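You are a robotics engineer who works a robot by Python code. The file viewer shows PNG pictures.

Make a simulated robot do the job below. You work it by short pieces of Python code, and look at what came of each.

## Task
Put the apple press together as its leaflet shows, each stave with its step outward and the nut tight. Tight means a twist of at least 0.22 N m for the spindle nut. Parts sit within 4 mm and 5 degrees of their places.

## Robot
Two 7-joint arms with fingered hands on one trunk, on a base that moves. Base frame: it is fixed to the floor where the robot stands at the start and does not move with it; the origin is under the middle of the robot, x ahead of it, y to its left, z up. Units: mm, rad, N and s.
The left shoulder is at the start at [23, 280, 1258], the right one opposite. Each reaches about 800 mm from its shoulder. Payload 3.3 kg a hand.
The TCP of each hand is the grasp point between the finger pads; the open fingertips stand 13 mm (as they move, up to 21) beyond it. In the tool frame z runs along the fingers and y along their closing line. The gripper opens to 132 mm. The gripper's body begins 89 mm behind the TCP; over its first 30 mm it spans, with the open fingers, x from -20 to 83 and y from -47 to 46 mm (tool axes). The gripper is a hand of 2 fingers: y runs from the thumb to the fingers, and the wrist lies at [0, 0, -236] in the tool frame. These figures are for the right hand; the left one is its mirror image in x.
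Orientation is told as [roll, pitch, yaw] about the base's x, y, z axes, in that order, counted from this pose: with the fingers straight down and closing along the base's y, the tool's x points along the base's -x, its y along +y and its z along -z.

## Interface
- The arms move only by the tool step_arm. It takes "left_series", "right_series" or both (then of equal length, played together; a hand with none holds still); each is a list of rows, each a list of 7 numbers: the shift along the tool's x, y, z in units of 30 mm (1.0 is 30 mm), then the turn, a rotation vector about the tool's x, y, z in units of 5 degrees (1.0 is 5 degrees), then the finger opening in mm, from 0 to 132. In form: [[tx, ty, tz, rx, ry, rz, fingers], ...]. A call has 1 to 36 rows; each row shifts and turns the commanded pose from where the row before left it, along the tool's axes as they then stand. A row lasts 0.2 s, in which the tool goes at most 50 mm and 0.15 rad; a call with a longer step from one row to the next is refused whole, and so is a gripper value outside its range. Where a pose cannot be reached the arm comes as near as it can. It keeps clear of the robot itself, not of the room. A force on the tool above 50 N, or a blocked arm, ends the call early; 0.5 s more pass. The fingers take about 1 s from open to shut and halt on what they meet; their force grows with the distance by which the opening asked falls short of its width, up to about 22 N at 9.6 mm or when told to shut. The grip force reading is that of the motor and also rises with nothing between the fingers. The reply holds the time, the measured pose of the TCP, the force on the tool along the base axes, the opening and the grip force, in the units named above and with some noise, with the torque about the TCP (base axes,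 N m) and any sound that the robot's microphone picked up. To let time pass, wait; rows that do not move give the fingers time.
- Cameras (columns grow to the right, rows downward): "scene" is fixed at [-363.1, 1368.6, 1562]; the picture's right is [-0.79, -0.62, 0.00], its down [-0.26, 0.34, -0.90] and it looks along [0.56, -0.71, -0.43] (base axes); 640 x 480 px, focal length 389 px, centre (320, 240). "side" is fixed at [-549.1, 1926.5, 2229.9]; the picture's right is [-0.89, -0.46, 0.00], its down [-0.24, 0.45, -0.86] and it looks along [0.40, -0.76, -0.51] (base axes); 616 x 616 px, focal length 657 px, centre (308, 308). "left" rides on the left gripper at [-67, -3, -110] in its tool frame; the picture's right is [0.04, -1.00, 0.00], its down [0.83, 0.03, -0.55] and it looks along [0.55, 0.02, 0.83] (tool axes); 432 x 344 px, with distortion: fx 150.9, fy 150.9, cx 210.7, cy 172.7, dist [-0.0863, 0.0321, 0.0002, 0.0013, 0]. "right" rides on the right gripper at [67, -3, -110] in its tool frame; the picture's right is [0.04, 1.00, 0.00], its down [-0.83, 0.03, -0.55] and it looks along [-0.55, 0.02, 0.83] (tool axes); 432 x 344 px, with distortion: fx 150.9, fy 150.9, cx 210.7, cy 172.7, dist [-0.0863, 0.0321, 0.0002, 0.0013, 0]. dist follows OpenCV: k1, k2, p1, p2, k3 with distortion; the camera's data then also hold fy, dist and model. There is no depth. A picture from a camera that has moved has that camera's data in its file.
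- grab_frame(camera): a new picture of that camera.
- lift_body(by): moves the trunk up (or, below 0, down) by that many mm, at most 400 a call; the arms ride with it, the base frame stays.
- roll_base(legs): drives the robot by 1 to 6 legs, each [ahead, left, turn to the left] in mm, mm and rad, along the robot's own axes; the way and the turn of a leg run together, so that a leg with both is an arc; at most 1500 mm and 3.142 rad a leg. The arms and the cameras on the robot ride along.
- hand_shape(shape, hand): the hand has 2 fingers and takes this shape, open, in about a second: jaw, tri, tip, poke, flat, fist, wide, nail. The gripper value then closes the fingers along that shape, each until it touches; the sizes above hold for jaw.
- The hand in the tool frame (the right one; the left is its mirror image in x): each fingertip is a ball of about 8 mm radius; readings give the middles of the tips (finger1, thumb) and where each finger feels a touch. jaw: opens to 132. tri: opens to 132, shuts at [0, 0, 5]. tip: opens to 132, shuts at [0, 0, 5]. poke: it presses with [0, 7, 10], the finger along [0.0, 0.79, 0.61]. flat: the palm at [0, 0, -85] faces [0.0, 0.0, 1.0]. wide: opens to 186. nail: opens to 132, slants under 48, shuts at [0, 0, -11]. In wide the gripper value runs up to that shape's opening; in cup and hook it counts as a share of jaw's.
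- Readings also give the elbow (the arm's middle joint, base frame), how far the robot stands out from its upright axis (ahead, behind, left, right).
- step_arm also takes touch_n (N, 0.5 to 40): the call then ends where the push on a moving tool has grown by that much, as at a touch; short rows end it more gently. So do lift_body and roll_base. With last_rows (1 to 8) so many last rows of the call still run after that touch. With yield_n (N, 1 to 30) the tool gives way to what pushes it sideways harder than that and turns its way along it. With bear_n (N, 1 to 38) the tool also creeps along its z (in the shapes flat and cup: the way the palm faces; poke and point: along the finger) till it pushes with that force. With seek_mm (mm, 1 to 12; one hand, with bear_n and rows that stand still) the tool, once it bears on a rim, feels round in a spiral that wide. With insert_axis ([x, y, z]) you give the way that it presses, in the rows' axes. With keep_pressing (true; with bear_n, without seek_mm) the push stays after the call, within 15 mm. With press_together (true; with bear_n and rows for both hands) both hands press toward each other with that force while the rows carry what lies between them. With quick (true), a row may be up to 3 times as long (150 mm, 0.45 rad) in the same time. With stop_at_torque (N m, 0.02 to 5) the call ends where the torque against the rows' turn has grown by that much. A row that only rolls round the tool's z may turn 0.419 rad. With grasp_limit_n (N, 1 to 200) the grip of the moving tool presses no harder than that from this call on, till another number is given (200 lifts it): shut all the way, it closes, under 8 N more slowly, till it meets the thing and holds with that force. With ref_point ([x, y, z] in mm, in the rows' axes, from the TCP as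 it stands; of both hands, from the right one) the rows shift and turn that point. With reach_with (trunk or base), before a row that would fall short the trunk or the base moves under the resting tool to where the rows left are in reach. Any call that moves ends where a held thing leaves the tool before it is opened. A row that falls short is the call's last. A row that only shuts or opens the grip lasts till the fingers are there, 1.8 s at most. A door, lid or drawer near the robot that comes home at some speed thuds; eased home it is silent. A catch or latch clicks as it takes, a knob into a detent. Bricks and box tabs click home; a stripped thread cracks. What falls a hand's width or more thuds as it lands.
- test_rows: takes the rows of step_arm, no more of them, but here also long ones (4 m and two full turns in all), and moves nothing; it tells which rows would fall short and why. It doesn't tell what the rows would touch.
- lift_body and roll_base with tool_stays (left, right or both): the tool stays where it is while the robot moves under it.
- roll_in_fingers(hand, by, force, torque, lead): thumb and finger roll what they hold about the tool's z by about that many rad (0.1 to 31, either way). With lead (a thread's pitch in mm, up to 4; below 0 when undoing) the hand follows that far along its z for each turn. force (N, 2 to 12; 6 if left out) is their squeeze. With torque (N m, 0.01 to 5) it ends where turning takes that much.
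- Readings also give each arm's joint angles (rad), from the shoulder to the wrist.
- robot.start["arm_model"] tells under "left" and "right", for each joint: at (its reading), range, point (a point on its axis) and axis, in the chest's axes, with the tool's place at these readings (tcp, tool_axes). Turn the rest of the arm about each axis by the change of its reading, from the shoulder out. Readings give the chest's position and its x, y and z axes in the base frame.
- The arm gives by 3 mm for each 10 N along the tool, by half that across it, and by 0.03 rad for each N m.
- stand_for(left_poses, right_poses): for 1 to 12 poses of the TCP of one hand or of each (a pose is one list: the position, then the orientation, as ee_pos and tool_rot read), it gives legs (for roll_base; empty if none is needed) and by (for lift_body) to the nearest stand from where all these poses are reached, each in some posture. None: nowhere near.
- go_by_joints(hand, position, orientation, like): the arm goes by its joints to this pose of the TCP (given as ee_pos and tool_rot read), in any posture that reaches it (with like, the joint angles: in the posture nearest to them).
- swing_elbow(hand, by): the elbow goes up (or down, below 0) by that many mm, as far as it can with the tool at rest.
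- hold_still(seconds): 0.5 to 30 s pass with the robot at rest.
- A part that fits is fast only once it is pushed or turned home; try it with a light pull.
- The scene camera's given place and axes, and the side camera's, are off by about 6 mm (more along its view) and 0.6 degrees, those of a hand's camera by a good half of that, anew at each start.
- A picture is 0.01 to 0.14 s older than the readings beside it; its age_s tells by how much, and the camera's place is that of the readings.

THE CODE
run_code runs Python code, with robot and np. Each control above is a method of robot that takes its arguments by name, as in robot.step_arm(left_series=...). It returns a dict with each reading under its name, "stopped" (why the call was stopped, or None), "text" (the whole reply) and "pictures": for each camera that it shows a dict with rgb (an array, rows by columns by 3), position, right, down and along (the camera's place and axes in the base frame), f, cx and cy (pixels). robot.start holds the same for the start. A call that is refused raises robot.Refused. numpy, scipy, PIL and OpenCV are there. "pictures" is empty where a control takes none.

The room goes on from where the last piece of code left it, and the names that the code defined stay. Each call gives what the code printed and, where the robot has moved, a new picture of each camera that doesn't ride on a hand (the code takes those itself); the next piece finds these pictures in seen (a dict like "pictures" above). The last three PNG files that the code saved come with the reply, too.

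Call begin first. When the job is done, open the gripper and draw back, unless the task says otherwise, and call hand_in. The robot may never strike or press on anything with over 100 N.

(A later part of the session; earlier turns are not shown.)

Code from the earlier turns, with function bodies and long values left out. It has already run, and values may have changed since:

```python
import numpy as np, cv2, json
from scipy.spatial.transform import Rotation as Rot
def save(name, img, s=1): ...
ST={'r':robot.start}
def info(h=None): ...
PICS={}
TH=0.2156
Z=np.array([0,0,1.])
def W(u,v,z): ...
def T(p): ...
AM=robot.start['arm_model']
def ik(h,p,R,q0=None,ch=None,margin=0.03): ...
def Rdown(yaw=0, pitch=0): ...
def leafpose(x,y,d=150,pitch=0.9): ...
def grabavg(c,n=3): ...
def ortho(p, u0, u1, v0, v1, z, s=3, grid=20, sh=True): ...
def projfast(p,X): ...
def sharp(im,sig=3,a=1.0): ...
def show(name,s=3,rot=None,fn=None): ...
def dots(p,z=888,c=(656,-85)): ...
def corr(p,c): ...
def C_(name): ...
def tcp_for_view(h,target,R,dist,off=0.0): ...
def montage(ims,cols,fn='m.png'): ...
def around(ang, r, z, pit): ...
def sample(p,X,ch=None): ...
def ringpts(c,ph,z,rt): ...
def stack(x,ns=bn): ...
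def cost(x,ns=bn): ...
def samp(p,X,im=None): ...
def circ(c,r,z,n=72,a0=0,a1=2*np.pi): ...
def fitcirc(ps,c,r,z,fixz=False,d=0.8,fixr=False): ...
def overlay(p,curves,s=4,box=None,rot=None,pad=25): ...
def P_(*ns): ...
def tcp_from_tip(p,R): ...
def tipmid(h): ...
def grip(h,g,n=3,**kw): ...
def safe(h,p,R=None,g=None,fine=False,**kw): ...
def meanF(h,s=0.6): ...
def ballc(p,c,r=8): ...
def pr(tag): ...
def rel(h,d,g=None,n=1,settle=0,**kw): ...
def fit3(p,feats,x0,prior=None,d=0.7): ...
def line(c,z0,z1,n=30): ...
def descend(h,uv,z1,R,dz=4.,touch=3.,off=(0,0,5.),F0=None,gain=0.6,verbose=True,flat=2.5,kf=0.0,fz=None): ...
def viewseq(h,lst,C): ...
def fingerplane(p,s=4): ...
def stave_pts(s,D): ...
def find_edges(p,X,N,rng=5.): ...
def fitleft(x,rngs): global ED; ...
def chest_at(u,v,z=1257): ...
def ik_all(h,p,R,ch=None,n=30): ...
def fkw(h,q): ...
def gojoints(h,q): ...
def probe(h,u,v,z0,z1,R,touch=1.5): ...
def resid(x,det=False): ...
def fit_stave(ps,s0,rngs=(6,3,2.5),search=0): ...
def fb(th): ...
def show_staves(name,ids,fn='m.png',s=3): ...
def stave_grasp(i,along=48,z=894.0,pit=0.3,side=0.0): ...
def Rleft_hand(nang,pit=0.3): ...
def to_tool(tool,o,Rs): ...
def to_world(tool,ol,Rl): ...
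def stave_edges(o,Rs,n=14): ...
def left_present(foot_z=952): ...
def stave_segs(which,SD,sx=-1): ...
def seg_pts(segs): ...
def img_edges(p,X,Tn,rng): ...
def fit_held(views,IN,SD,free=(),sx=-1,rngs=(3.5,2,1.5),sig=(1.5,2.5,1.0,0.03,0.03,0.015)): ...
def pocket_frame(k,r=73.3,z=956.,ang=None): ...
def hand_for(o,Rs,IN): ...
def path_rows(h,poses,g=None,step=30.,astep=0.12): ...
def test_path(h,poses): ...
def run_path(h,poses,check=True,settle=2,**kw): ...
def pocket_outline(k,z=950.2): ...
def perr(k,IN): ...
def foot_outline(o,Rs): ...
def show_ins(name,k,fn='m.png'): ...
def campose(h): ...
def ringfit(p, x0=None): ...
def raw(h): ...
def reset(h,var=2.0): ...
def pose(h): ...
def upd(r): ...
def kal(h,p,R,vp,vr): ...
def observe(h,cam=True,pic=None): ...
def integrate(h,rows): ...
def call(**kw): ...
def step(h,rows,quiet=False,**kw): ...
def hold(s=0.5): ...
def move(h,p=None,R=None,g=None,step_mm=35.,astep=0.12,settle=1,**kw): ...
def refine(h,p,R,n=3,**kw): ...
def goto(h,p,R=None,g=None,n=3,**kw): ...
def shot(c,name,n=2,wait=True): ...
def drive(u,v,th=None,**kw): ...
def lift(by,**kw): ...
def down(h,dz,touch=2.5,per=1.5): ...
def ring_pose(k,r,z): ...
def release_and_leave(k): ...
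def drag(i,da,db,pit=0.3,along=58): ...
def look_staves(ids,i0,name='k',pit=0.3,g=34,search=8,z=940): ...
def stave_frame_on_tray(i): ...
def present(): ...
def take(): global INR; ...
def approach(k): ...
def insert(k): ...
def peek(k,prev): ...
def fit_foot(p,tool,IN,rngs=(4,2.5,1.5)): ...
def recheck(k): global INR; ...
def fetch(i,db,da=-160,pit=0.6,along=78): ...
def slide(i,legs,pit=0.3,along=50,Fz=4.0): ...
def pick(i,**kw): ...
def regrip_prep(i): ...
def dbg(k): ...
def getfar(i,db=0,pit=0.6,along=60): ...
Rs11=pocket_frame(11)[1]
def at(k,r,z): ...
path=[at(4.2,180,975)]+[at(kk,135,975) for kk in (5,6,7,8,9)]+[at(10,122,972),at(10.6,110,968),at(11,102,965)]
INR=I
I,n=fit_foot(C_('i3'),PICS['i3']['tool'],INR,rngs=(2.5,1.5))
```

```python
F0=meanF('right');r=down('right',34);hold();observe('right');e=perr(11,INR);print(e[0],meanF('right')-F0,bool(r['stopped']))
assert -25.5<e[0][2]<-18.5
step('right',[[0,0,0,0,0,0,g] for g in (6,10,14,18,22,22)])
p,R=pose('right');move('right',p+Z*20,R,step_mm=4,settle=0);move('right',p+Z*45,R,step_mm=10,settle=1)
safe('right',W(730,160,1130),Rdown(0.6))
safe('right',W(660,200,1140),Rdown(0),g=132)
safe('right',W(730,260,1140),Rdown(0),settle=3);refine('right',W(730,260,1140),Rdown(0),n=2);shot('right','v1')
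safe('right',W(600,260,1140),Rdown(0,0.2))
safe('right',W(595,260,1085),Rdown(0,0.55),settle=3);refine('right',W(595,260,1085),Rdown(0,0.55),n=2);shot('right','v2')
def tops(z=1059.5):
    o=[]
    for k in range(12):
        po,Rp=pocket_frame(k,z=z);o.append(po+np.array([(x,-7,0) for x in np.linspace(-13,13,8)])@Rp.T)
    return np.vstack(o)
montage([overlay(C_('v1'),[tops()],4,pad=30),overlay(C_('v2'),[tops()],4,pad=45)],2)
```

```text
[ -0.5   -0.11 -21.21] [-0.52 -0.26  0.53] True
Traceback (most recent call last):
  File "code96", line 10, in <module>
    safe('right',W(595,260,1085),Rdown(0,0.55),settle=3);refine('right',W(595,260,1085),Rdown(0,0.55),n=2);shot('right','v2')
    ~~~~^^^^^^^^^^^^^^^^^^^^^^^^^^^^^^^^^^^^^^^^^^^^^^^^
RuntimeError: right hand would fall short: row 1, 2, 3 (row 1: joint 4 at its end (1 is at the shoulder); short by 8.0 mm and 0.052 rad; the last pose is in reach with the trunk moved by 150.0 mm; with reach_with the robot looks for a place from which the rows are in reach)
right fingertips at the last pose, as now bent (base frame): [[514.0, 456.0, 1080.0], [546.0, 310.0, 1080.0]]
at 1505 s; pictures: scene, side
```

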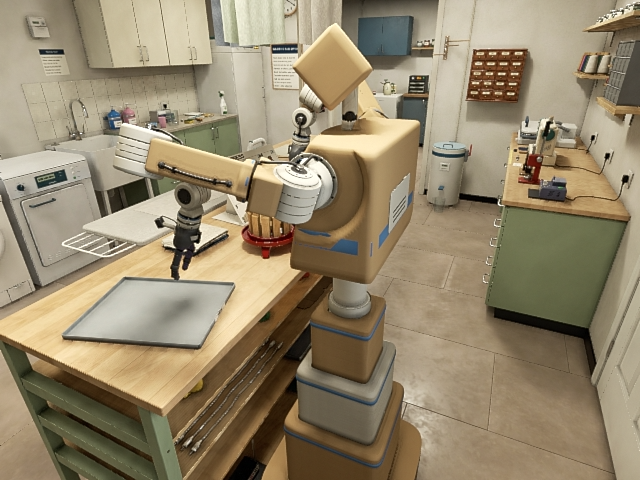

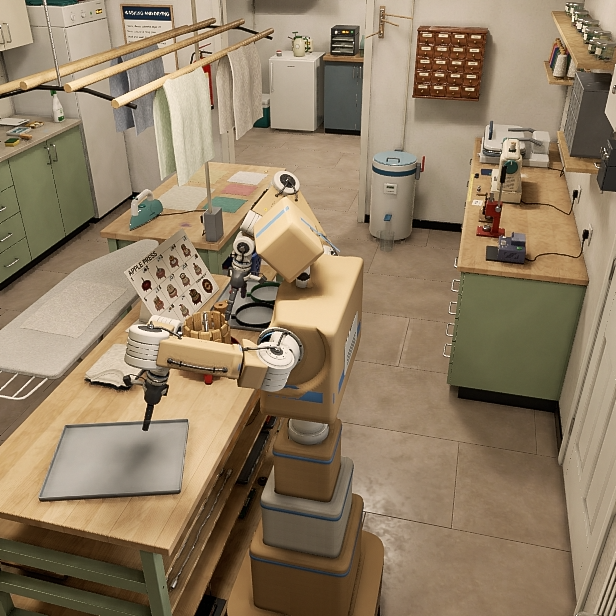

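```python
R=Rdown(1.2,0.7);p=W(712.4-125*np.cos(1.2),260.5-125*np.sin(1.2),1050)
safe('right',W(630,130,1130),Rdown(0.6,0.3));safe('right',p,R,settle=3);refine('right',p,R,n=2);shot('right','v2')
def tops(z=1059.5):
    o=[]
    for k in range(12):
        po,Rp=pocket_frame(k,z=z);o.append(po+np.array([(x,-7,0) for x in np.linspace(-13,13,8)])@Rp.T)
    return np.vstack(o)
montage([overlay(C_('v1'),[tops()],5,pad=25),overlay(C_('v2'),[tops()],4,box=[110,50,320,220])],2)
```

```text
at 1512 s; pictures: scene, side, m.png
```

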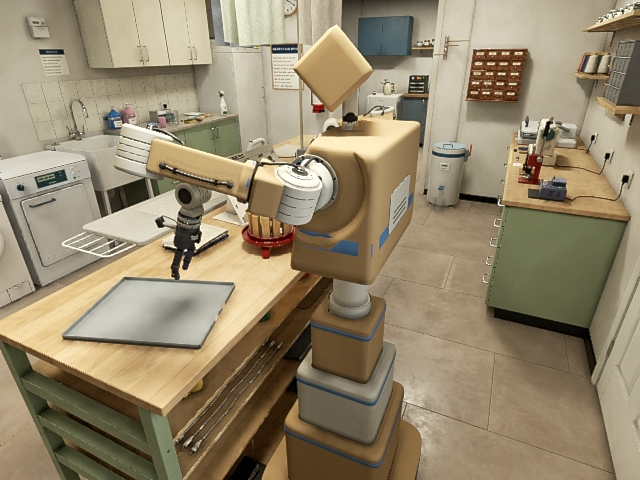

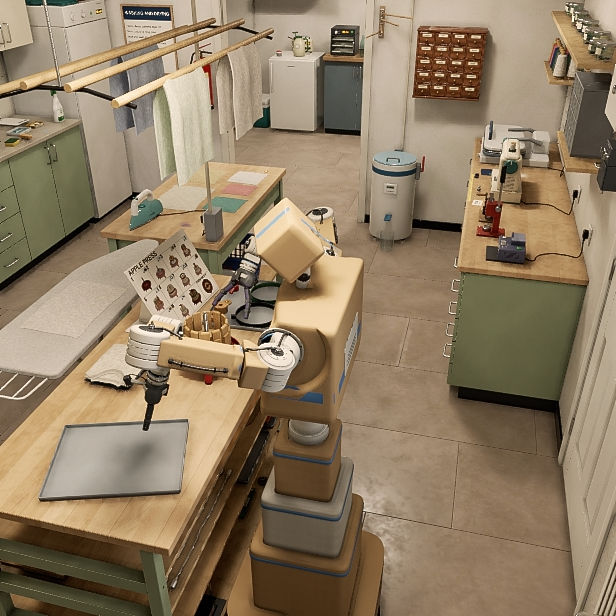

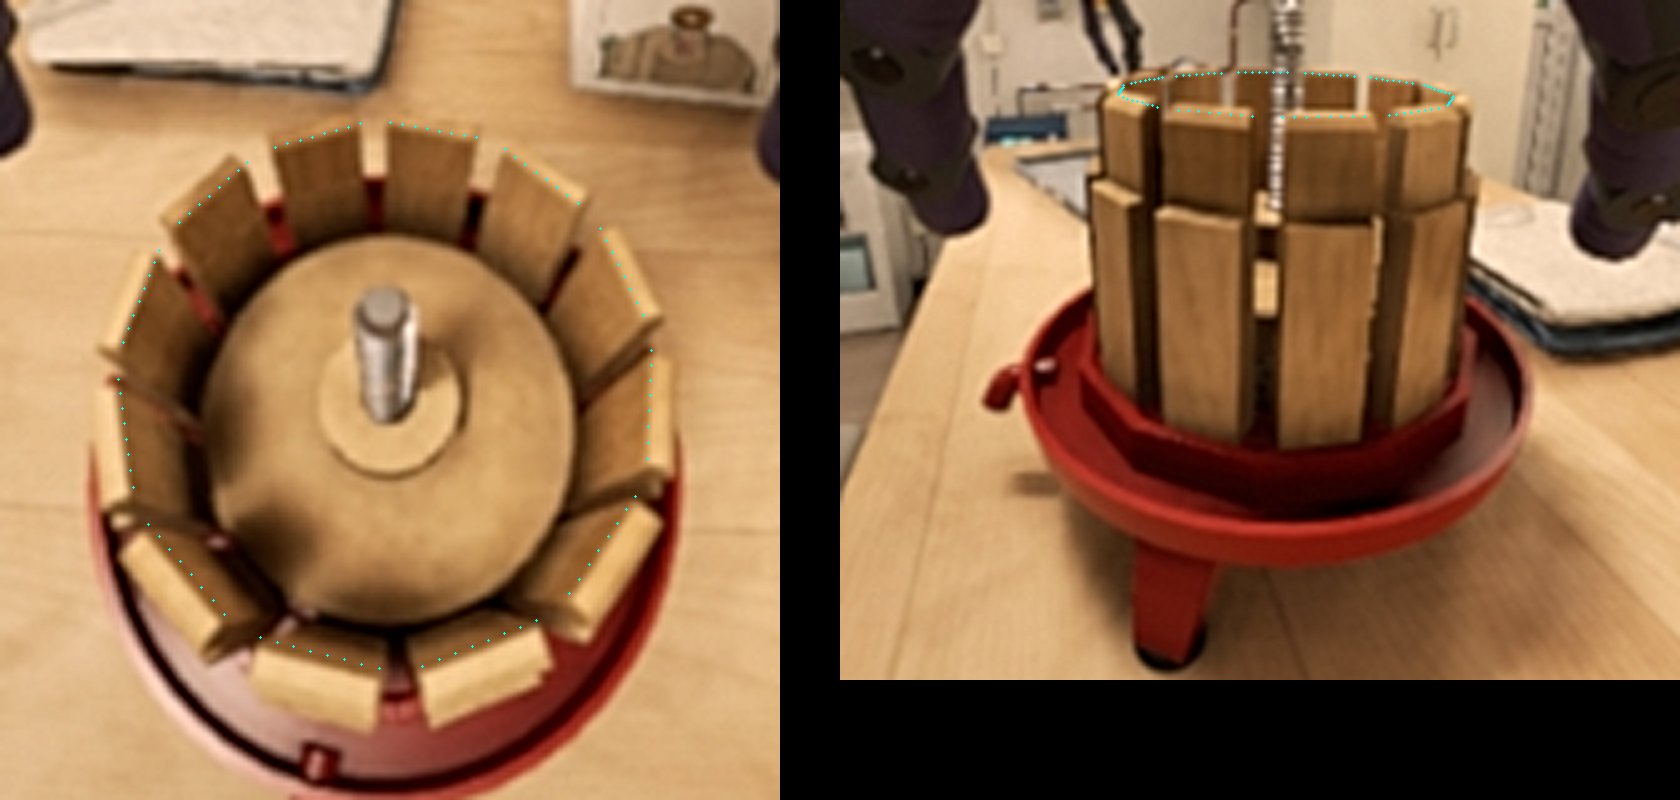

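```python
safe('right',W(620,60,1100),Rdown(0,0.1))
safe('left',W(600,800,1120),Rdown(0,0.2))
drive(255,330)
for n,p,R in [('hp1',(690,-84,1000),Rdown(0,0)),('hp2',(650,-30,975),Rdown(-1.2,0.1)),('hp3',(690,-262,1000),Rdown(0,0)),('hp4',(650,-200,975),Rdown(-1.2,0.1)),('hp5',(600,-175,960),Rdown(0,0.4))]:
    safe('right',W(*p),R,settle=3);refine('right',W(*p),R,n=3);shot('right',n,wait=False)
montage([ortho(C_(n),540,780,-390,20,908,2.2) for n in ['hp1','hp3']],1);show('hp5',2)
```

```text
base uv [260.23 328.64] 0.211 None
at 1545 s; pictures: scene, side, m.png, hp5.png
```

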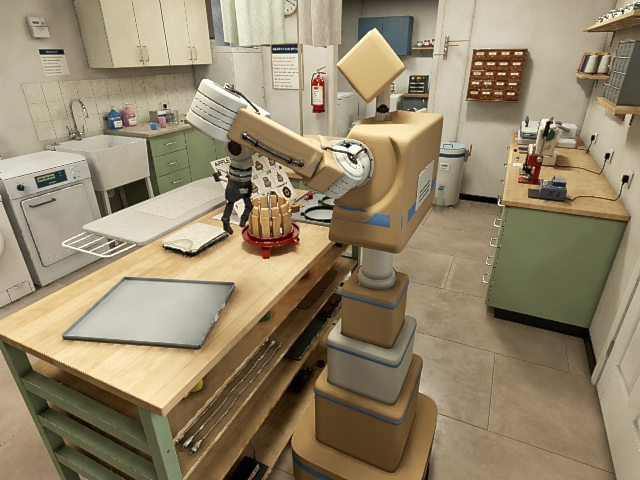

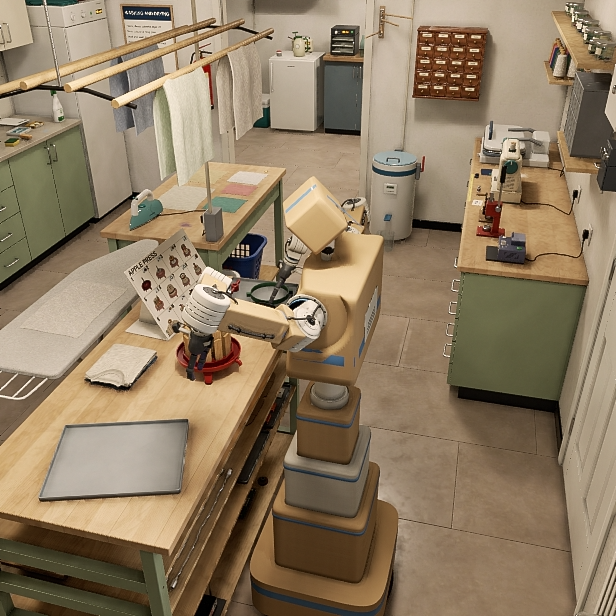

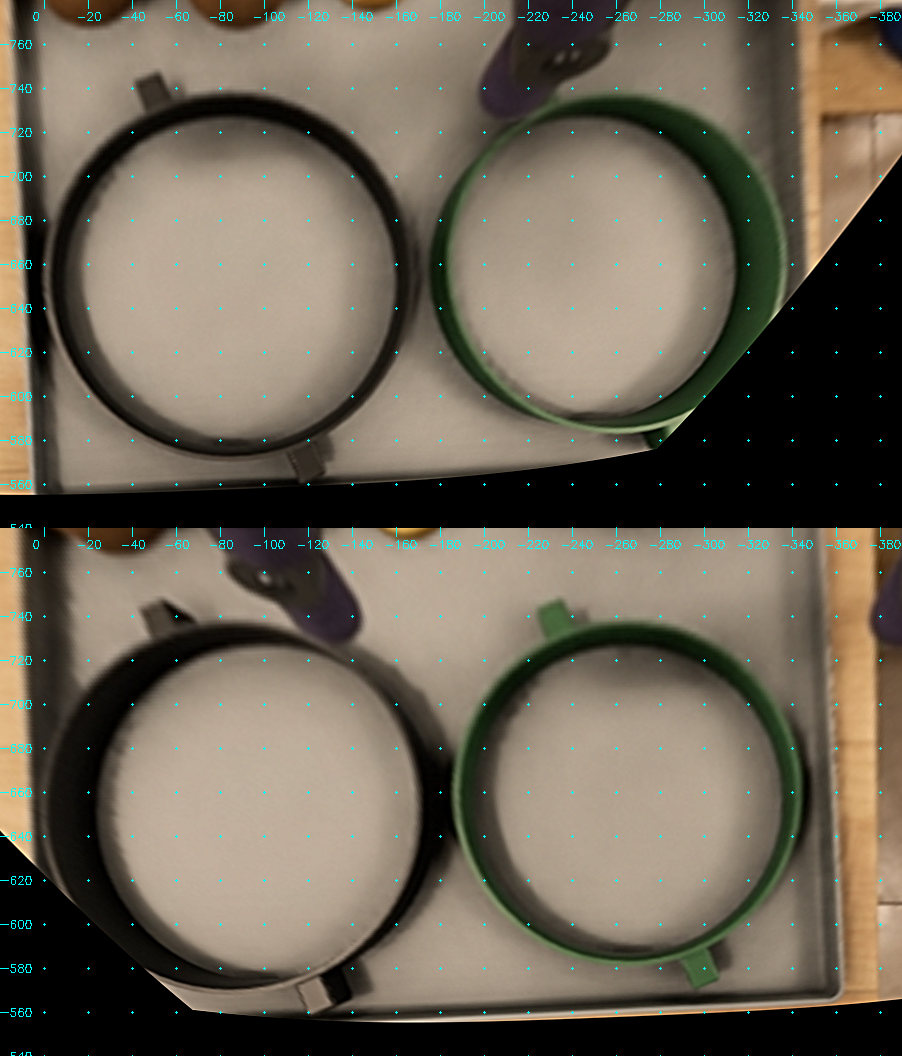

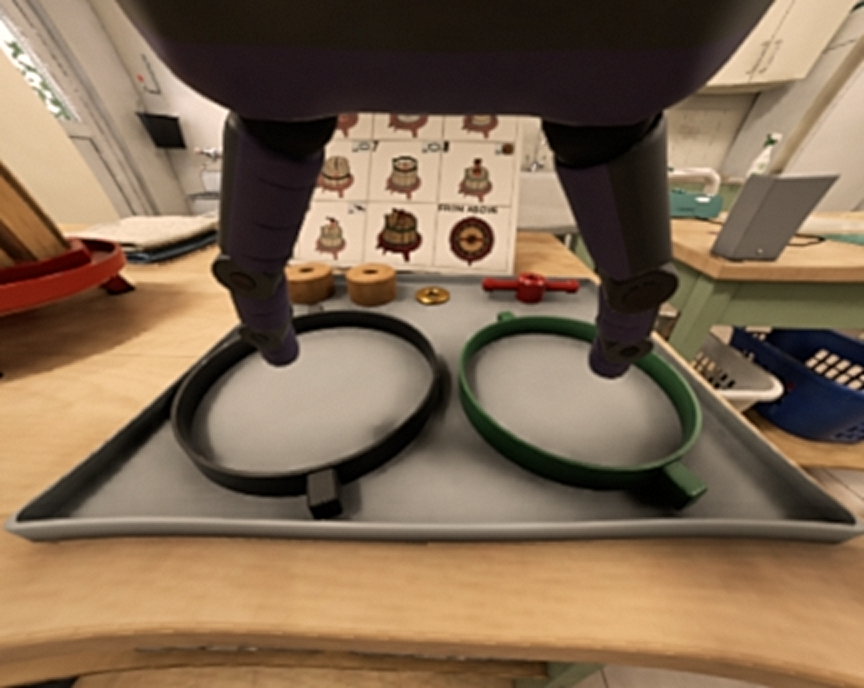

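```python
ps=P_('hp1','hp2','hp3','hp5','tr1','g1','c7')
def radial_profile(ps,c,z,r0,r1,ch=None):
    rs=np.arange(r0,r1,0.5);return rs,np.array([[np.median(samp(p,circ(c,r,z,120)).mean(1)) for r in rs] for p in ps])
H={}
H['bi']=fitcirc(P_('hp1','hp2','hp3','tr1','c1','c4','c5'),(654,-84),82.5,903);print('black top inner',H['bi'])
H['bb']=fitcirc(P_('hp1','hp2','tr1','c1','c4','c5'),(654,-84),82.5,884.5);print('black bottom inner',H['bb'])
H['go']=fitcirc(P_('hp3','hp4','hp1','tr2','g9'),(660,-264),80,903);print('green top outer',H['go'])
H['gi']=fitcirc(P_('hp3','hp4','hp1','tr2','g9'),(660,-264),76,903);print('green top inner',H['gi'])
H['gb']=fitcirc(P_('hp3','hp4'),(660,-264),76.5,884.5,fixz=True);print('green bottom inner',H['gb'])
for n_ in ['g2','p1']:
    p=PICS[n_]
cs=lambda ks:[circ(H[k][:2],H[k][2],H[k][3],90) for k in ks]
montage([overlay(C_('g2'),cs(['bi','bb']),3,box=[80,0,350,220]),overlay(C_('g9'),cs(['go','gi','gb']),3,box=[80,0,350,220])],2)
montage([ortho(C_(n),545,605,-150,-90,904,7,grid=10) for n in ['hp1','hp2','hp5']]+[ortho(C_(n),555,615,-330,-270,904,7,grid=10) for n in ['hp3','hp4','hp5']],3,'m2.png')
```

```text
black top inner [655.43 -84.4   84.88 900.99]
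black bottom inner [655.23 -83.42  83.93 885.9 ]
green top outer [ 660.72 -264.48   78.17  901.92]
green top inner [ 660.72 -264.49   78.17  901.93]
green bottom inner [ 660.39 -264.53   78.66  884.5 ]
at 1545 s; pictures: m.png, m2.png
```

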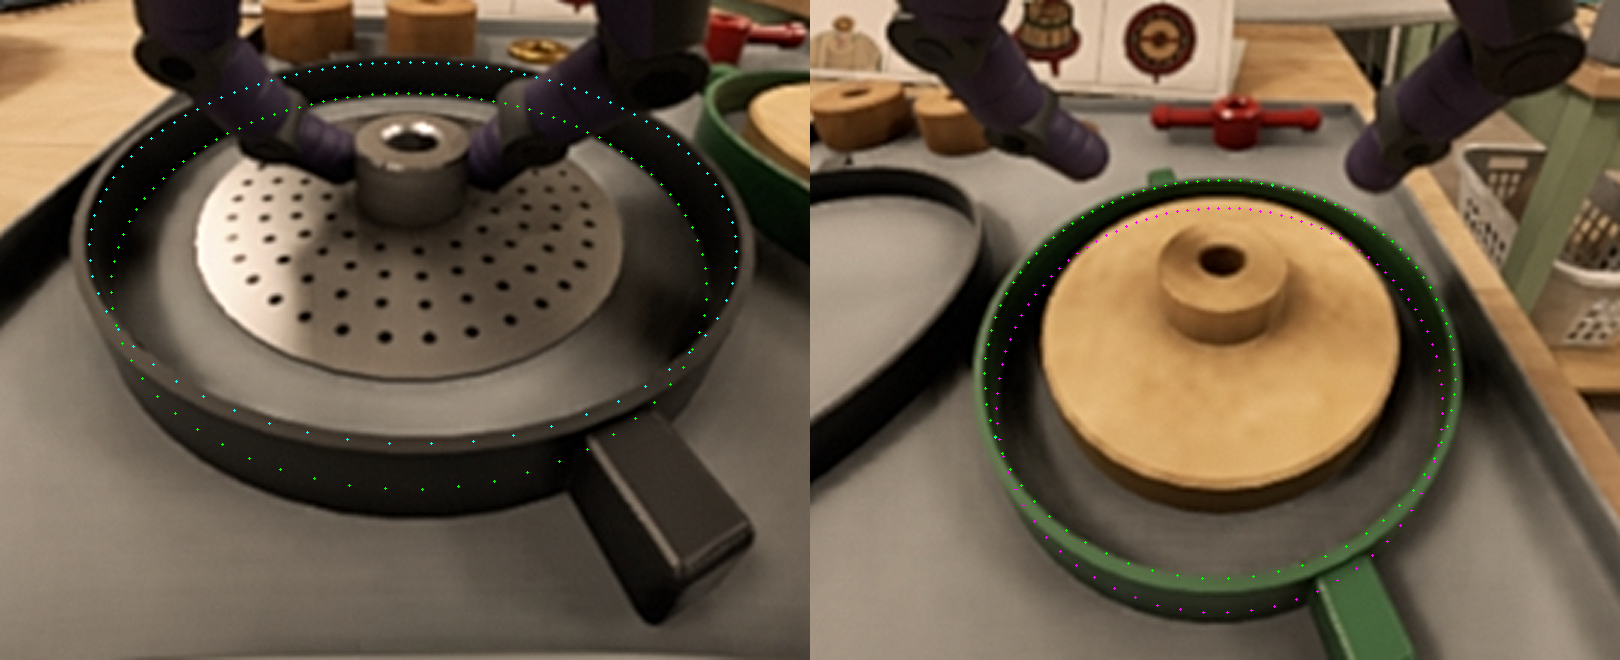

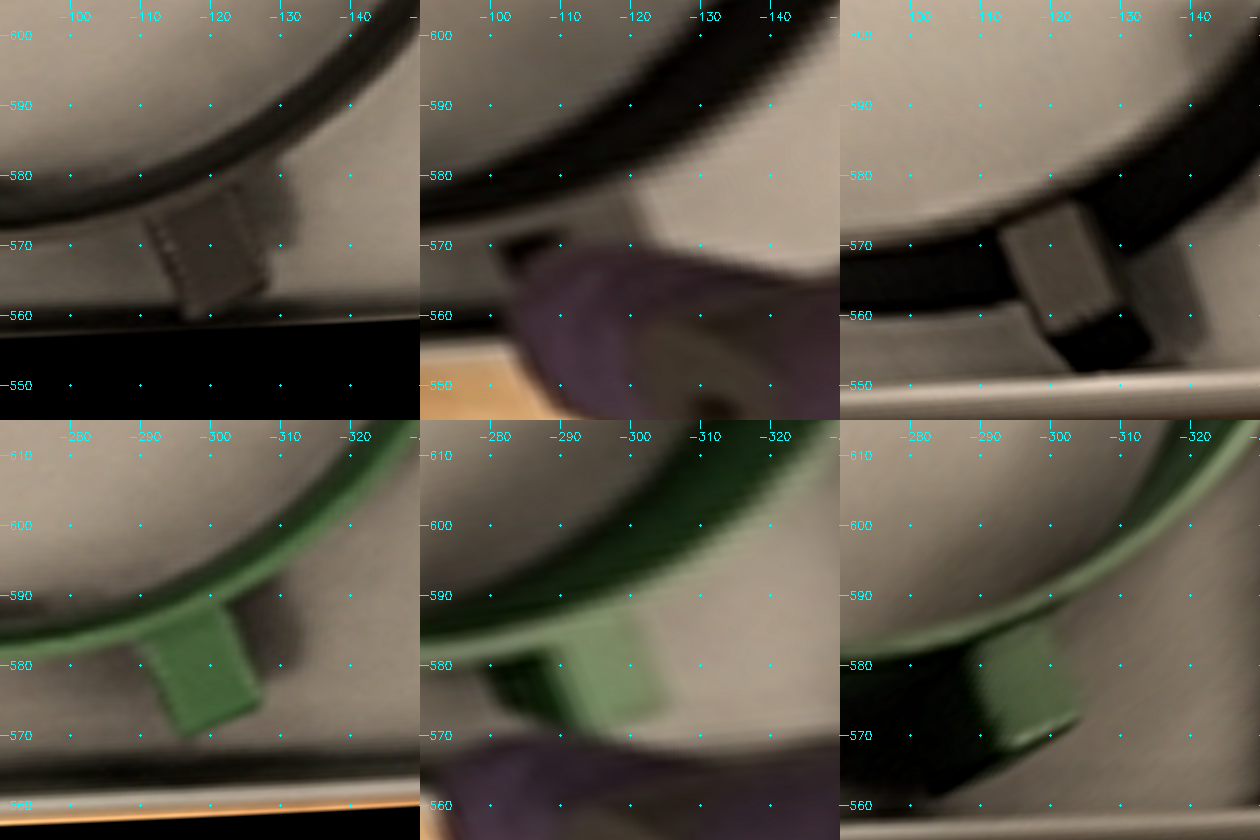

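```python
R=Rdown(0,0.3)
safe('right',tcp_from_tip(W(712,-84,935),R),R,g=4,settle=3);refine('right',tcp_from_tip(W(712,-84,935),R),R,n=2)
safe('right',tcp_from_tip(W(712,-84,898),R),R,step_mm=8,settle=3)
F0=meanF('right')
for i in range(5):
    r=rel('right',(6,-0.2,0),n=2,settle=3);print(T(tipmid('right')),T(r['right_mean force'])-F0,r.get('right_touch'))
    if r['stopped'] or abs((T(r['right_mean force'])-F0)[0])>4:break
rel('right',(-8,0,2),n=2);rel('right',(0,0,40),n=3)
safe('right',W(680,-95,985),Rdown(0.2,0),g=132,settle=3);refine('right',W(680,-95,985),Rdown(0.2,0),n=3);shot('right','hq1',wait=False)
x=fitcirc(P_('hq1'),(668,-85),84,885.5,fixz=True);print(x,fitcirc(P_('hq1'),x[:2],84.8,901,fixz=True))
save('m.png',ortho(C_('hq1'),550,790,-200,20,901,3.5))
```

```text
[718.29 -83.54 898.08] [ 0.01 -0.51  0.27] None
[724.29 -83.74 898.08] [ 0.41 -0.19 -0.25] None
[730.29 -83.94 898.08] [-0.44 -0.33  0.1 ] None
[736.29 -84.14 898.08] [-0.38 -0.45 -0.28] [[-7.4, 14.4, 5.7], [-8.3, -11.8, 7.0]]
[742.29 -84.34 898.08] [-0.87 -0.19 -0.02] [None, [-8.2, -11.0, 7.5]]
[669.22 -84.69  84.03 885.5 ] [669.86 -85.14  84.87 901.  ]
at 1564 s; pictures: scene, side, m.png
```

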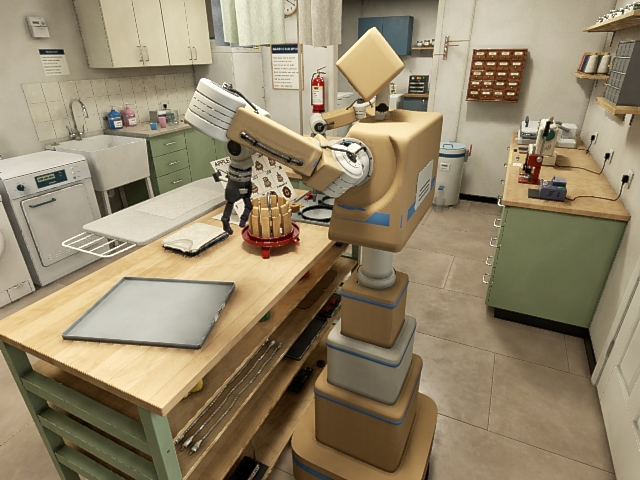

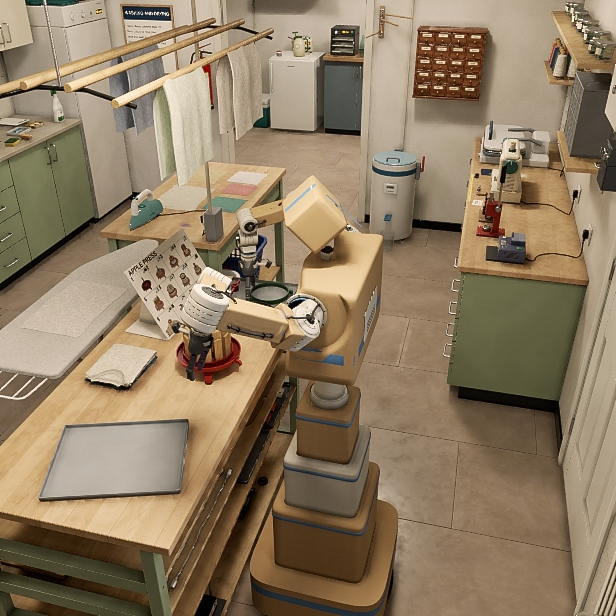

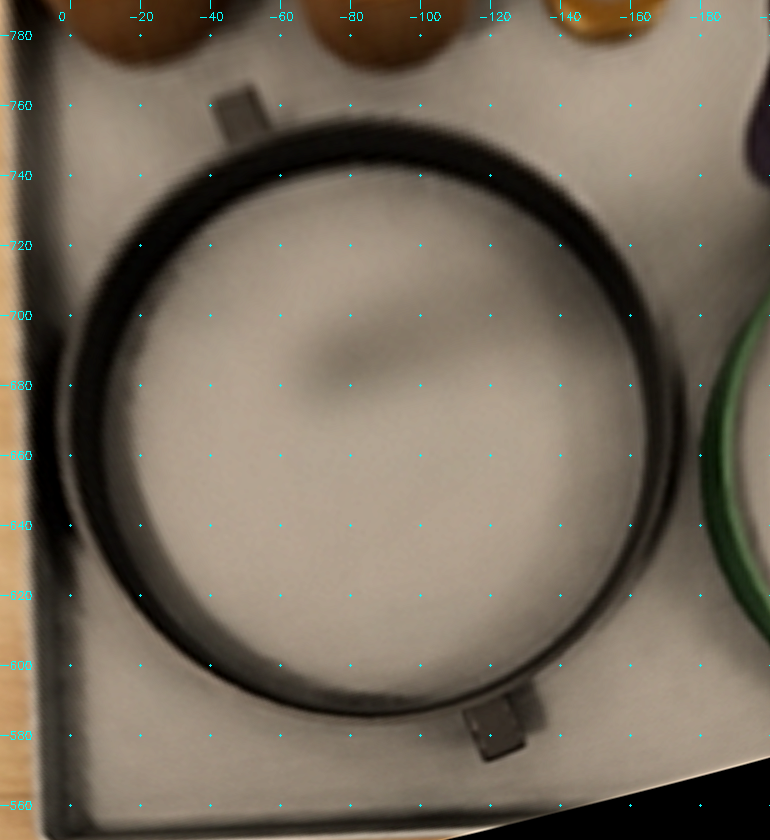

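```python
HB=np.array([669.6,-85.0]);aB=np.radians(22.4)
def lug_pose(c,a,r,z,pit=0.3):
    R=Rdown(a,pit);return tcp_from_tip(W(c[0]-r*np.cos(a),c[1]-r*np.sin(a),z),R),R
p,R=lug_pose(HB,aB,98,930)
safe('right',p,R,g=24,settle=3);refine('right',p,R,n=3)
safe('right',*lug_pose(HB,aB,98,908),step_mm=8,settle=2);shot('right','lg0')
r=down('right',16,touch=2);print(T(tipmid('right')),r.get('right_touch'),bool(r['stopped']))
rel('right',(0,0,0.8),settle=1)
r=step('right',[[0,0,0,0,0,0,g] for g in (20,16,12,8,4,0,0,0)],grasp_limit_n=200)
print(r['right_width'],r['right_gripper_force'],r.get('right_touch'),r['right_fingertips'])
shot('right','lg1');F0=meanF('right',1.0)
rel('right',(0,0,15),n=8,settle=2);shot('right','lg2');r=ST['r'];print(meanF('right',1.0)-F0,r['right_gripper_force'],r.get('right_touch'),r['right_moment'])
montage([cv2.resize(PICS[n]['rgb'][::-1,::-1][90:240,110:330],None,fx=2.8,fy=2.8,interpolation=cv2.INTER_CUBIC) for n in ['lg0','lg1','lg2']],3)
```

```text
[ 579.4  -121.63  894.42] None True
15.8 22.0 [[-0.4, 5.9, 2.4], [-0.3, -8.1, 2.5]] [[0.3, 11.4, 2.8], [-0.6, -13.3, 3.5]]
[ 0.41  0.36 -1.59] 22.0 [[-0.2, 5.7, 3.1], [-1.1, -7.7, 3.7]] [-0.02, -0.01, 0.0]
at 1582 s; pictures: scene, side, m.png
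```

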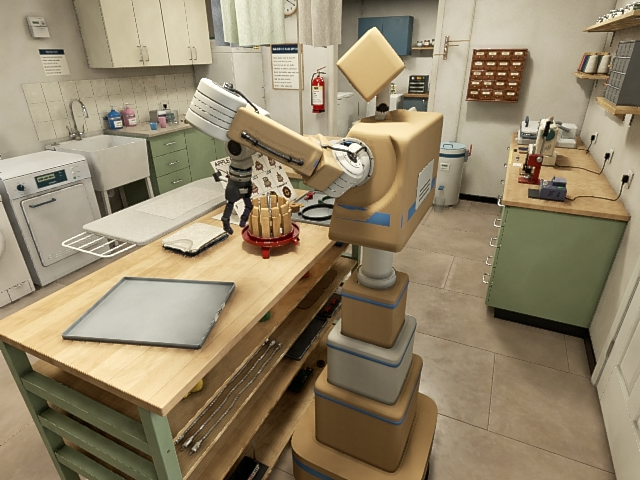

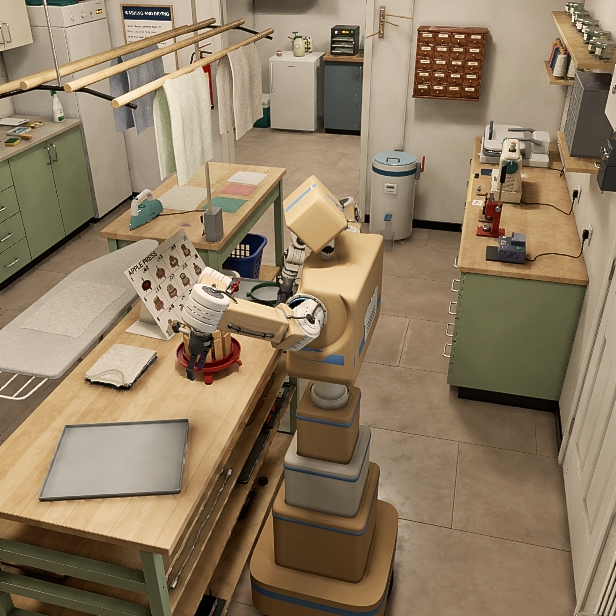

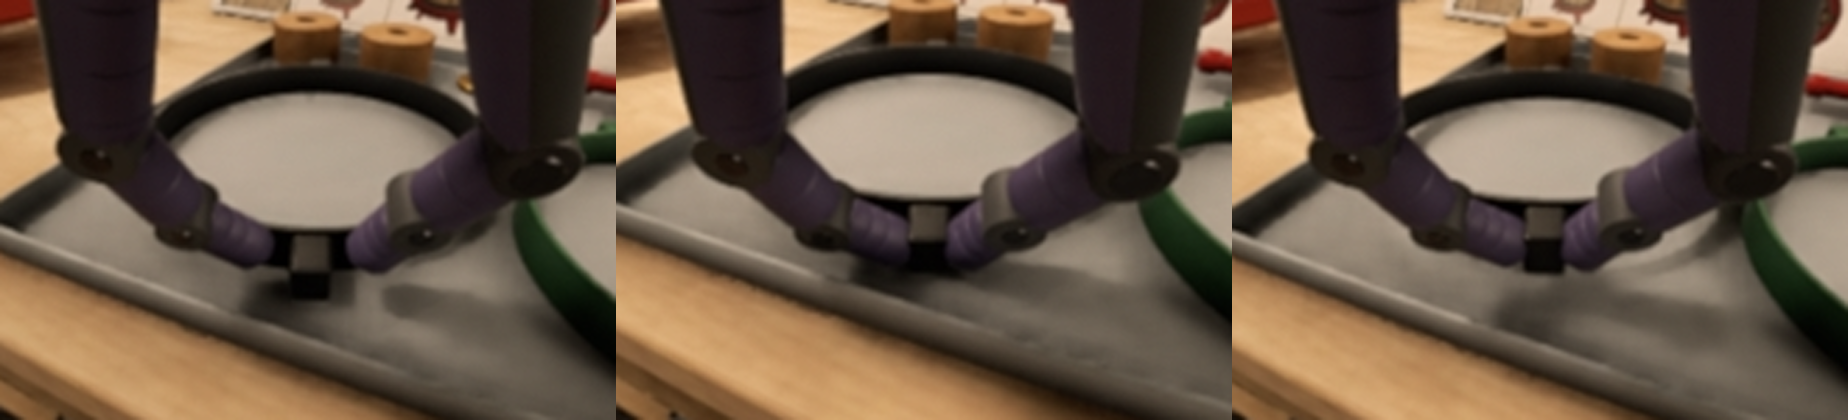

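```python
r=down('right',17,touch=2);print(T(tipmid('right')),bool(r['stopped']))
step('right',[[0,0,0,0,0,0,g] for g in (8,12,16,20,24,24)])
rel('right',(0,0,12),n=3);rel('right',(0,0,60),n=3,settle=2)
def chest_at(u,v,z=1257,dth=0):
    Rc=Rot.from_euler('z',TH+dth).as_matrix();return W(u,v,z)+Rc@[7,0,0],Rc@Rot.from_euler('y',0.0157).as_matrix()
def margin(h,q):
    rg=np.array(AM[h]['range']);return float(np.minimum(q-rg[:,0],rg[:,1]-q).min())
def best_ik(h,p,R,ch,seeds):
    out=[]
    for q0 in seeds:
        q,e=ik(h,p,R,q0=q0,ch=ch,margin=0.12)
        out.append((e,q))
    return min(out,key=lambda s:s[0])
sl=[[1.6,0.4,-1.8,1.4,-0.9,0.3,x] for x in (-1.5,0.5)];sr=[[2.0,0.4,-2.0,1.8,-0.9,0.2,1.0]]
for a in (22.4,42):
  a=np.radians(a)
  for dth,u in [(0,278),(-0.26,250),(-0.5,228)]:
    for v in (-120,-40,40):
        ch=chest_at(u,v,1220,dth)
        pl=W(HB[0]+98*np.cos(a),HB[1]+98*np.sin(a),900);Rl=Rdown(a,-0.2)
        el,ql=best_ik('left',pl,Rl,ch,sl);er,qr=best_ik('right',*lug_pose(HB,a,98,895,0.2),ch,sr)
        print(round(np.degrees(a)),dth,v,'L',round(el),ql,'R',round(er),qr)
```

```text
[ 577.33 -123.12  893.82] True
22 0 -120 L 18 [ 1.7  -0.28 -2.45  0.6  -1.03  0.97 -1.68] R 0 [ 1.88 -0.21 -1.95  1.88 -1.08 -0.05  1.68]
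22 0 -40 L 48 [ 1.79 -0.28 -2.45  0.84 -0.7   0.89 -1.29] R 0 [ 1.91  0.03 -2.02  2.15 -1.05 -0.15  1.67]
22 0 40 L 91 [ 1.76 -0.28 -2.2   0.89 -0.83  0.68 -1.32] R 0 [ 1.94  0.31 -2.12  2.34 -1.02 -0.24  1.53]
22 -0.26 -120 L 0 [ 1.76  0.11 -2.31  0.9  -1.09  0.78 -1.63] R 16 [ 1.59 -0.28 -1.67  1.49 -1.35 -0.17  1.1 ]
22 -0.26 -40 L 8 [ 1.68 -0.18 -2.45  0.55 -1.07  0.98 -1.58] R 0 [ 1.87 -0.16 -2.    1.74 -0.99  0.01  1.25]
22 -0.26 40 L 36 [ 1.69 -0.28 -2.45  0.57 -0.91  0.96 -1.34] R 0 [ 1.89  0.1  -2.06  1.91 -0.96 -0.04  1.12]
22 -0.5 -120 L 0 [ 1.75  0.6  -2.04  1.24 -1.26  0.45 -1.6 ] R 67 [ 1.46 -0.28 -1.56  1.41 -1.29 -0.26  0.74]
22 -0.5 -40 L 0 [ 1.73  0.31 -2.13  0.98 -1.21  0.6  -1.55] R 17 [ 1.53 -0.28 -1.6   1.3  -1.35 -0.17  0.67]
22 -0.5 40 L 3 [ 1.67 -0.06 -2.45  0.54 -1.07  0.98 -1.47] R 0 [ 1.87 -0.2  -2.08  1.47 -0.89  0.18  0.84]
42 0 -120 L 0 [ 1.74 -0.1  -2.26  0.82 -1.07  0.78 -1.37] R 0 [ 1.89 -0.04 -2.01  1.95 -0.98 -0.06  1.22]
42 0 -40 L 11 [ 1.78 -0.28 -2.45  0.81 -0.75  0.91 -1.01] R 0 [ 1.91  0.22 -2.07  2.16 -0.96 -0.14  1.13]
42 0 40 L 53 [ 1.76 -0.28 -2.23  0.89 -0.82  0.7  -0.98] R 0 [ 1.94  0.52 -2.16  2.29 -0.95 -0.18  0.93]
42 -0.26 -120 L 0 [ 1.71  0.39 -1.95  1.19 -1.25  0.43 -1.33] R 0 [ 1.85 -0.28 -2.    1.51 -0.94  0.14  0.84]
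42 -0.26 -40 L 0 [ 1.7   0.11 -2.02  0.92 -1.22  0.55 -1.28] R 0 [ 1.89 -0.04 -2.07  1.72 -0.88  0.09  0.78]
42 -0.26 40 L 0 [ 1.67 -0.27 -2.45  0.54 -0.95  0.98 -1.07] R 0 [ 1.9   0.2  -2.13  1.83 -0.86  0.07  0.62]
42 -0.5 -120 L 0 [ 1.73  0.82 -1.91  1.51 -1.27  0.3  -1.21] R 48 [ 1.5  -0.28 -1.59  1.28 -1.25 -0.15  0.3 ]
42 -0.5 -40 L 0 [ 1.69  0.57 -1.89  1.33 -1.26  0.33 -1.13] R 4 [ 1.56 -0.28 -1.64  1.12 -1.3  -0.03  0.16]
42 -0.5 40 L 0 [ 1.67  0.27 -1.93  0.99 -1.25  0.44 -1.14] R 0 [ 1.88 -0.17 -2.2   1.37 -0.75  0.35  0.41]
at 1589 s; pictures: scene, side
```

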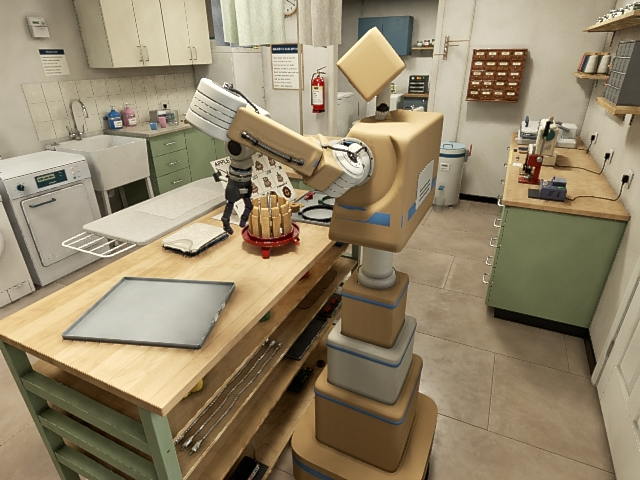

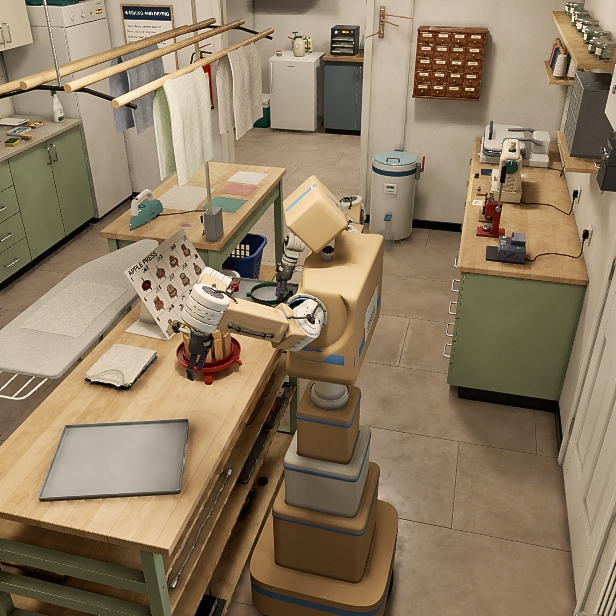

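```python
import inspect
import ast
defs={}
for i in range(1,27):
    src=open(f'lib{i}.py').read()
    try: t=ast.parse(src)
    except Exception as e: print(i,e);continue
    for n in t.body:
        if isinstance(n,ast.FunctionDef): defs[n.name]=(i,ast.get_source_segment(src,n))
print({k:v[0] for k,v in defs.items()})
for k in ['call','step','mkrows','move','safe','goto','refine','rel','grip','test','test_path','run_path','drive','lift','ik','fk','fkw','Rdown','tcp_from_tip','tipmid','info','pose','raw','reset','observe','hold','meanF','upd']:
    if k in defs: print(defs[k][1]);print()
```

```text
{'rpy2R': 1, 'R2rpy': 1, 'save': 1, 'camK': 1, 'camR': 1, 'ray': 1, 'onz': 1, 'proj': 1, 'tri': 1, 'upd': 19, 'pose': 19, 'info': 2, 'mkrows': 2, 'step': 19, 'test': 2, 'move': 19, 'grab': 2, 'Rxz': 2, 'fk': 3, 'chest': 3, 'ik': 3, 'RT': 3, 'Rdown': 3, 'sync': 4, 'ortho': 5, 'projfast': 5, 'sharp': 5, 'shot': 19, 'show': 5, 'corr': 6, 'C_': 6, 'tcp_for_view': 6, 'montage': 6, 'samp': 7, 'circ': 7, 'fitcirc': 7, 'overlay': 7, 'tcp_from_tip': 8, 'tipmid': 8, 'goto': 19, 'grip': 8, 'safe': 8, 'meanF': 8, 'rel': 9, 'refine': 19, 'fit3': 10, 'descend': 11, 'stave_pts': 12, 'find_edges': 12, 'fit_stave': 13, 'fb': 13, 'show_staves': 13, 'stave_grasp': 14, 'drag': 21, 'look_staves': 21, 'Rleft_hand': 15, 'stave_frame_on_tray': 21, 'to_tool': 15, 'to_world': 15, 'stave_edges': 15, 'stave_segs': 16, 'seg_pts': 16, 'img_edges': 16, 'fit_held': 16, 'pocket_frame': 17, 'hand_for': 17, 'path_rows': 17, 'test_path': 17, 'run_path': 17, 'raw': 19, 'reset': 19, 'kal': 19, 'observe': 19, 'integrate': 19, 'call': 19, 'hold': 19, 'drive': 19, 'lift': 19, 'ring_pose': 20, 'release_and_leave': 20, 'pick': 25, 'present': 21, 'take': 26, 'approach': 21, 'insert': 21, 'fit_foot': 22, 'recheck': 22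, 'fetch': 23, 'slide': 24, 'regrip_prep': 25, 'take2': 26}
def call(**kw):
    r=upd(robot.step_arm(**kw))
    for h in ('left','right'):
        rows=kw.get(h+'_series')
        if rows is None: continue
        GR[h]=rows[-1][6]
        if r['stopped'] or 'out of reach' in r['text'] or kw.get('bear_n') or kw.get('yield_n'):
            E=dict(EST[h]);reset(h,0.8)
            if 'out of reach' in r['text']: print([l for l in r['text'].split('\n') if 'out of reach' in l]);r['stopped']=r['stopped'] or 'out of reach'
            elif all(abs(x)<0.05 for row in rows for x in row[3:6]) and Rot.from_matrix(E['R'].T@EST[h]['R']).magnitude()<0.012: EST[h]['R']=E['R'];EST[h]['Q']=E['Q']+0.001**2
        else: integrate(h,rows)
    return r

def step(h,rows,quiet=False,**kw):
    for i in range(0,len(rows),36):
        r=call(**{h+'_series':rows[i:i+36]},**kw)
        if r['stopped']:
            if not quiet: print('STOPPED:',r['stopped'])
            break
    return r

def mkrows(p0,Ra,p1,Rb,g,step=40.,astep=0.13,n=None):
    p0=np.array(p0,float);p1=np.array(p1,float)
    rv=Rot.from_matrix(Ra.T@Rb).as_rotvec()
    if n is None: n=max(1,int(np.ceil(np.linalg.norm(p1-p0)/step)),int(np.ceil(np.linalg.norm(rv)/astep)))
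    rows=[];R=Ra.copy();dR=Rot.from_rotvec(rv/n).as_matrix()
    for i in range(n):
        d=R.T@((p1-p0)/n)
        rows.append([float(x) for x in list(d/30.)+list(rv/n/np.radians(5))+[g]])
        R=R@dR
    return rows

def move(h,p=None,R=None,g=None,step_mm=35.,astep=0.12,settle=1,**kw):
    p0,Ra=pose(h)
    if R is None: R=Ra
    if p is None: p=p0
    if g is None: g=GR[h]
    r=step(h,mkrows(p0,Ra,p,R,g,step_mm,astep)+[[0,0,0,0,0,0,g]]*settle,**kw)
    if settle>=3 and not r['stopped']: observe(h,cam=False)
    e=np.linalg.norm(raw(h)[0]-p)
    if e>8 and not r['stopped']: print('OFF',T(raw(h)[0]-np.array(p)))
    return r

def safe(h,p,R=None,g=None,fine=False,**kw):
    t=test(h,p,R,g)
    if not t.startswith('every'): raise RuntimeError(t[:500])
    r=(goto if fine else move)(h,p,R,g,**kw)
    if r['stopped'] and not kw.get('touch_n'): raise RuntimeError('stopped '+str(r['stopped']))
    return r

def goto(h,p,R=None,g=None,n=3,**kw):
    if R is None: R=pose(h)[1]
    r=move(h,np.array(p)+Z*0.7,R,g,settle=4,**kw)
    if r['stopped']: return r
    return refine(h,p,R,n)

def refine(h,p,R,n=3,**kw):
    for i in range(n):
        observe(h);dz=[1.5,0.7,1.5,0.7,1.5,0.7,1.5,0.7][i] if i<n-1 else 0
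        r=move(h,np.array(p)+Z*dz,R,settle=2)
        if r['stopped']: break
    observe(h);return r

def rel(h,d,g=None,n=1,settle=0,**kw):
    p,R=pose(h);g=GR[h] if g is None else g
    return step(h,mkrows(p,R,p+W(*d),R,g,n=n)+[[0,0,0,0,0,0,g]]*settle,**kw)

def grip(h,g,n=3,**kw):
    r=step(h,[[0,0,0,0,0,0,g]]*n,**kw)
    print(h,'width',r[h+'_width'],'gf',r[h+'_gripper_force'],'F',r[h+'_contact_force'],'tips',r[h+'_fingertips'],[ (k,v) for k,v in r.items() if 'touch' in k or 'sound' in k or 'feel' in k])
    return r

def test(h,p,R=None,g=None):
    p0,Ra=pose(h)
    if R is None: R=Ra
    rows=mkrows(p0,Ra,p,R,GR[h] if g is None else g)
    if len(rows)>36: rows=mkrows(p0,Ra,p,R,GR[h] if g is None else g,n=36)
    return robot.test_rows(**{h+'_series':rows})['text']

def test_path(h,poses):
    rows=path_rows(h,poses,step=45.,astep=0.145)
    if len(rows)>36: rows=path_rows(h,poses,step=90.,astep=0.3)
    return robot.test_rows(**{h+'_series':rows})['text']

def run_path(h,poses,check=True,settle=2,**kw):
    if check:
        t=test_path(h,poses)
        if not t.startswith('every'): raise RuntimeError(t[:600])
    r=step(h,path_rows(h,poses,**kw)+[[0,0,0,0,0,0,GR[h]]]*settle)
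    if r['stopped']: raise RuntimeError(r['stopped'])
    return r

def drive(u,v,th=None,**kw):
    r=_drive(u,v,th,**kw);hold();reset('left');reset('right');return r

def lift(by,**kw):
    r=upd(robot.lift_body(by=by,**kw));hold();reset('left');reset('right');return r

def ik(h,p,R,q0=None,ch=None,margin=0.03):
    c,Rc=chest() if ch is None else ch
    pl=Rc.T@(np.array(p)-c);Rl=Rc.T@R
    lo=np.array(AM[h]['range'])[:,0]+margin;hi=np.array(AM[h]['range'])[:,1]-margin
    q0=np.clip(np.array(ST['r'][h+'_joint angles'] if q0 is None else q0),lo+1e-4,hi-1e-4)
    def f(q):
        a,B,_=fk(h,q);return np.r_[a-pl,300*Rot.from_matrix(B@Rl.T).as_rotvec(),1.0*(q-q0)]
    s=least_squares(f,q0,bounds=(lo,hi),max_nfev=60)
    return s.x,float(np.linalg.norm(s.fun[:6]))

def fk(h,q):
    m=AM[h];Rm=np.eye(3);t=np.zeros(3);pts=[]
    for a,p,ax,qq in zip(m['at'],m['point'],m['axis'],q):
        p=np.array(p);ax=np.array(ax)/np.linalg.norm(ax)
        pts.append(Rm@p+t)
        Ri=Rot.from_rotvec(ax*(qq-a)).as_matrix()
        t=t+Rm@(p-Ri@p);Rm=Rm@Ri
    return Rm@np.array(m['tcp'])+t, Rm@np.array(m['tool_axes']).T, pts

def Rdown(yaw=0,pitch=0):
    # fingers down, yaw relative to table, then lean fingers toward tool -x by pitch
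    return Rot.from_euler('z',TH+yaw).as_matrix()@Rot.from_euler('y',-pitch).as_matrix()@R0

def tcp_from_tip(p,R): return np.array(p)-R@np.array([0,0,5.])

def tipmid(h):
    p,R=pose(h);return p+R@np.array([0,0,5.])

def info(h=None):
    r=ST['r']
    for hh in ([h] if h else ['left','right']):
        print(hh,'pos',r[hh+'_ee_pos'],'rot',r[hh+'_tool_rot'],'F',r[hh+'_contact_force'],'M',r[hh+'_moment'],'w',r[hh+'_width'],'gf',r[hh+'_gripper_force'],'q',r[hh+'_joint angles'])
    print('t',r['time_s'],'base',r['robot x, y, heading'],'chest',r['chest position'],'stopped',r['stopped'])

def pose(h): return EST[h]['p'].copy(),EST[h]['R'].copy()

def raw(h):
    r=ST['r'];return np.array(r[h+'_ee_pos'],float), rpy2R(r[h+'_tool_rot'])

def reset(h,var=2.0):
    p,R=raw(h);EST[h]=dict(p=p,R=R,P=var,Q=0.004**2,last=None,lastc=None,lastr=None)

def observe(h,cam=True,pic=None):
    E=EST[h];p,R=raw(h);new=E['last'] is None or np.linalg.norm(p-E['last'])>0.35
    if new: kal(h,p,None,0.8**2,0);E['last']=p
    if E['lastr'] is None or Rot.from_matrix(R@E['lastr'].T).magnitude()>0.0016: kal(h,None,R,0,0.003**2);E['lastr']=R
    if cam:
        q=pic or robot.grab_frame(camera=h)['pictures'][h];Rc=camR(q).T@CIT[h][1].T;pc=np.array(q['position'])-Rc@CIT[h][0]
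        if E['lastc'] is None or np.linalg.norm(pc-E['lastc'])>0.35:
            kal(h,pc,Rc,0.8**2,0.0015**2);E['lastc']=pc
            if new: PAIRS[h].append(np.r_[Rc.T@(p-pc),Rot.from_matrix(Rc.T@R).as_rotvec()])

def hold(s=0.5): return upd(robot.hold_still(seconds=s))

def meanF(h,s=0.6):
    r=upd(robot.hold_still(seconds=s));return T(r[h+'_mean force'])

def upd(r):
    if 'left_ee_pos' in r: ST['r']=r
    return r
at 1589 s; pictures: none, as the robot has not moved
```

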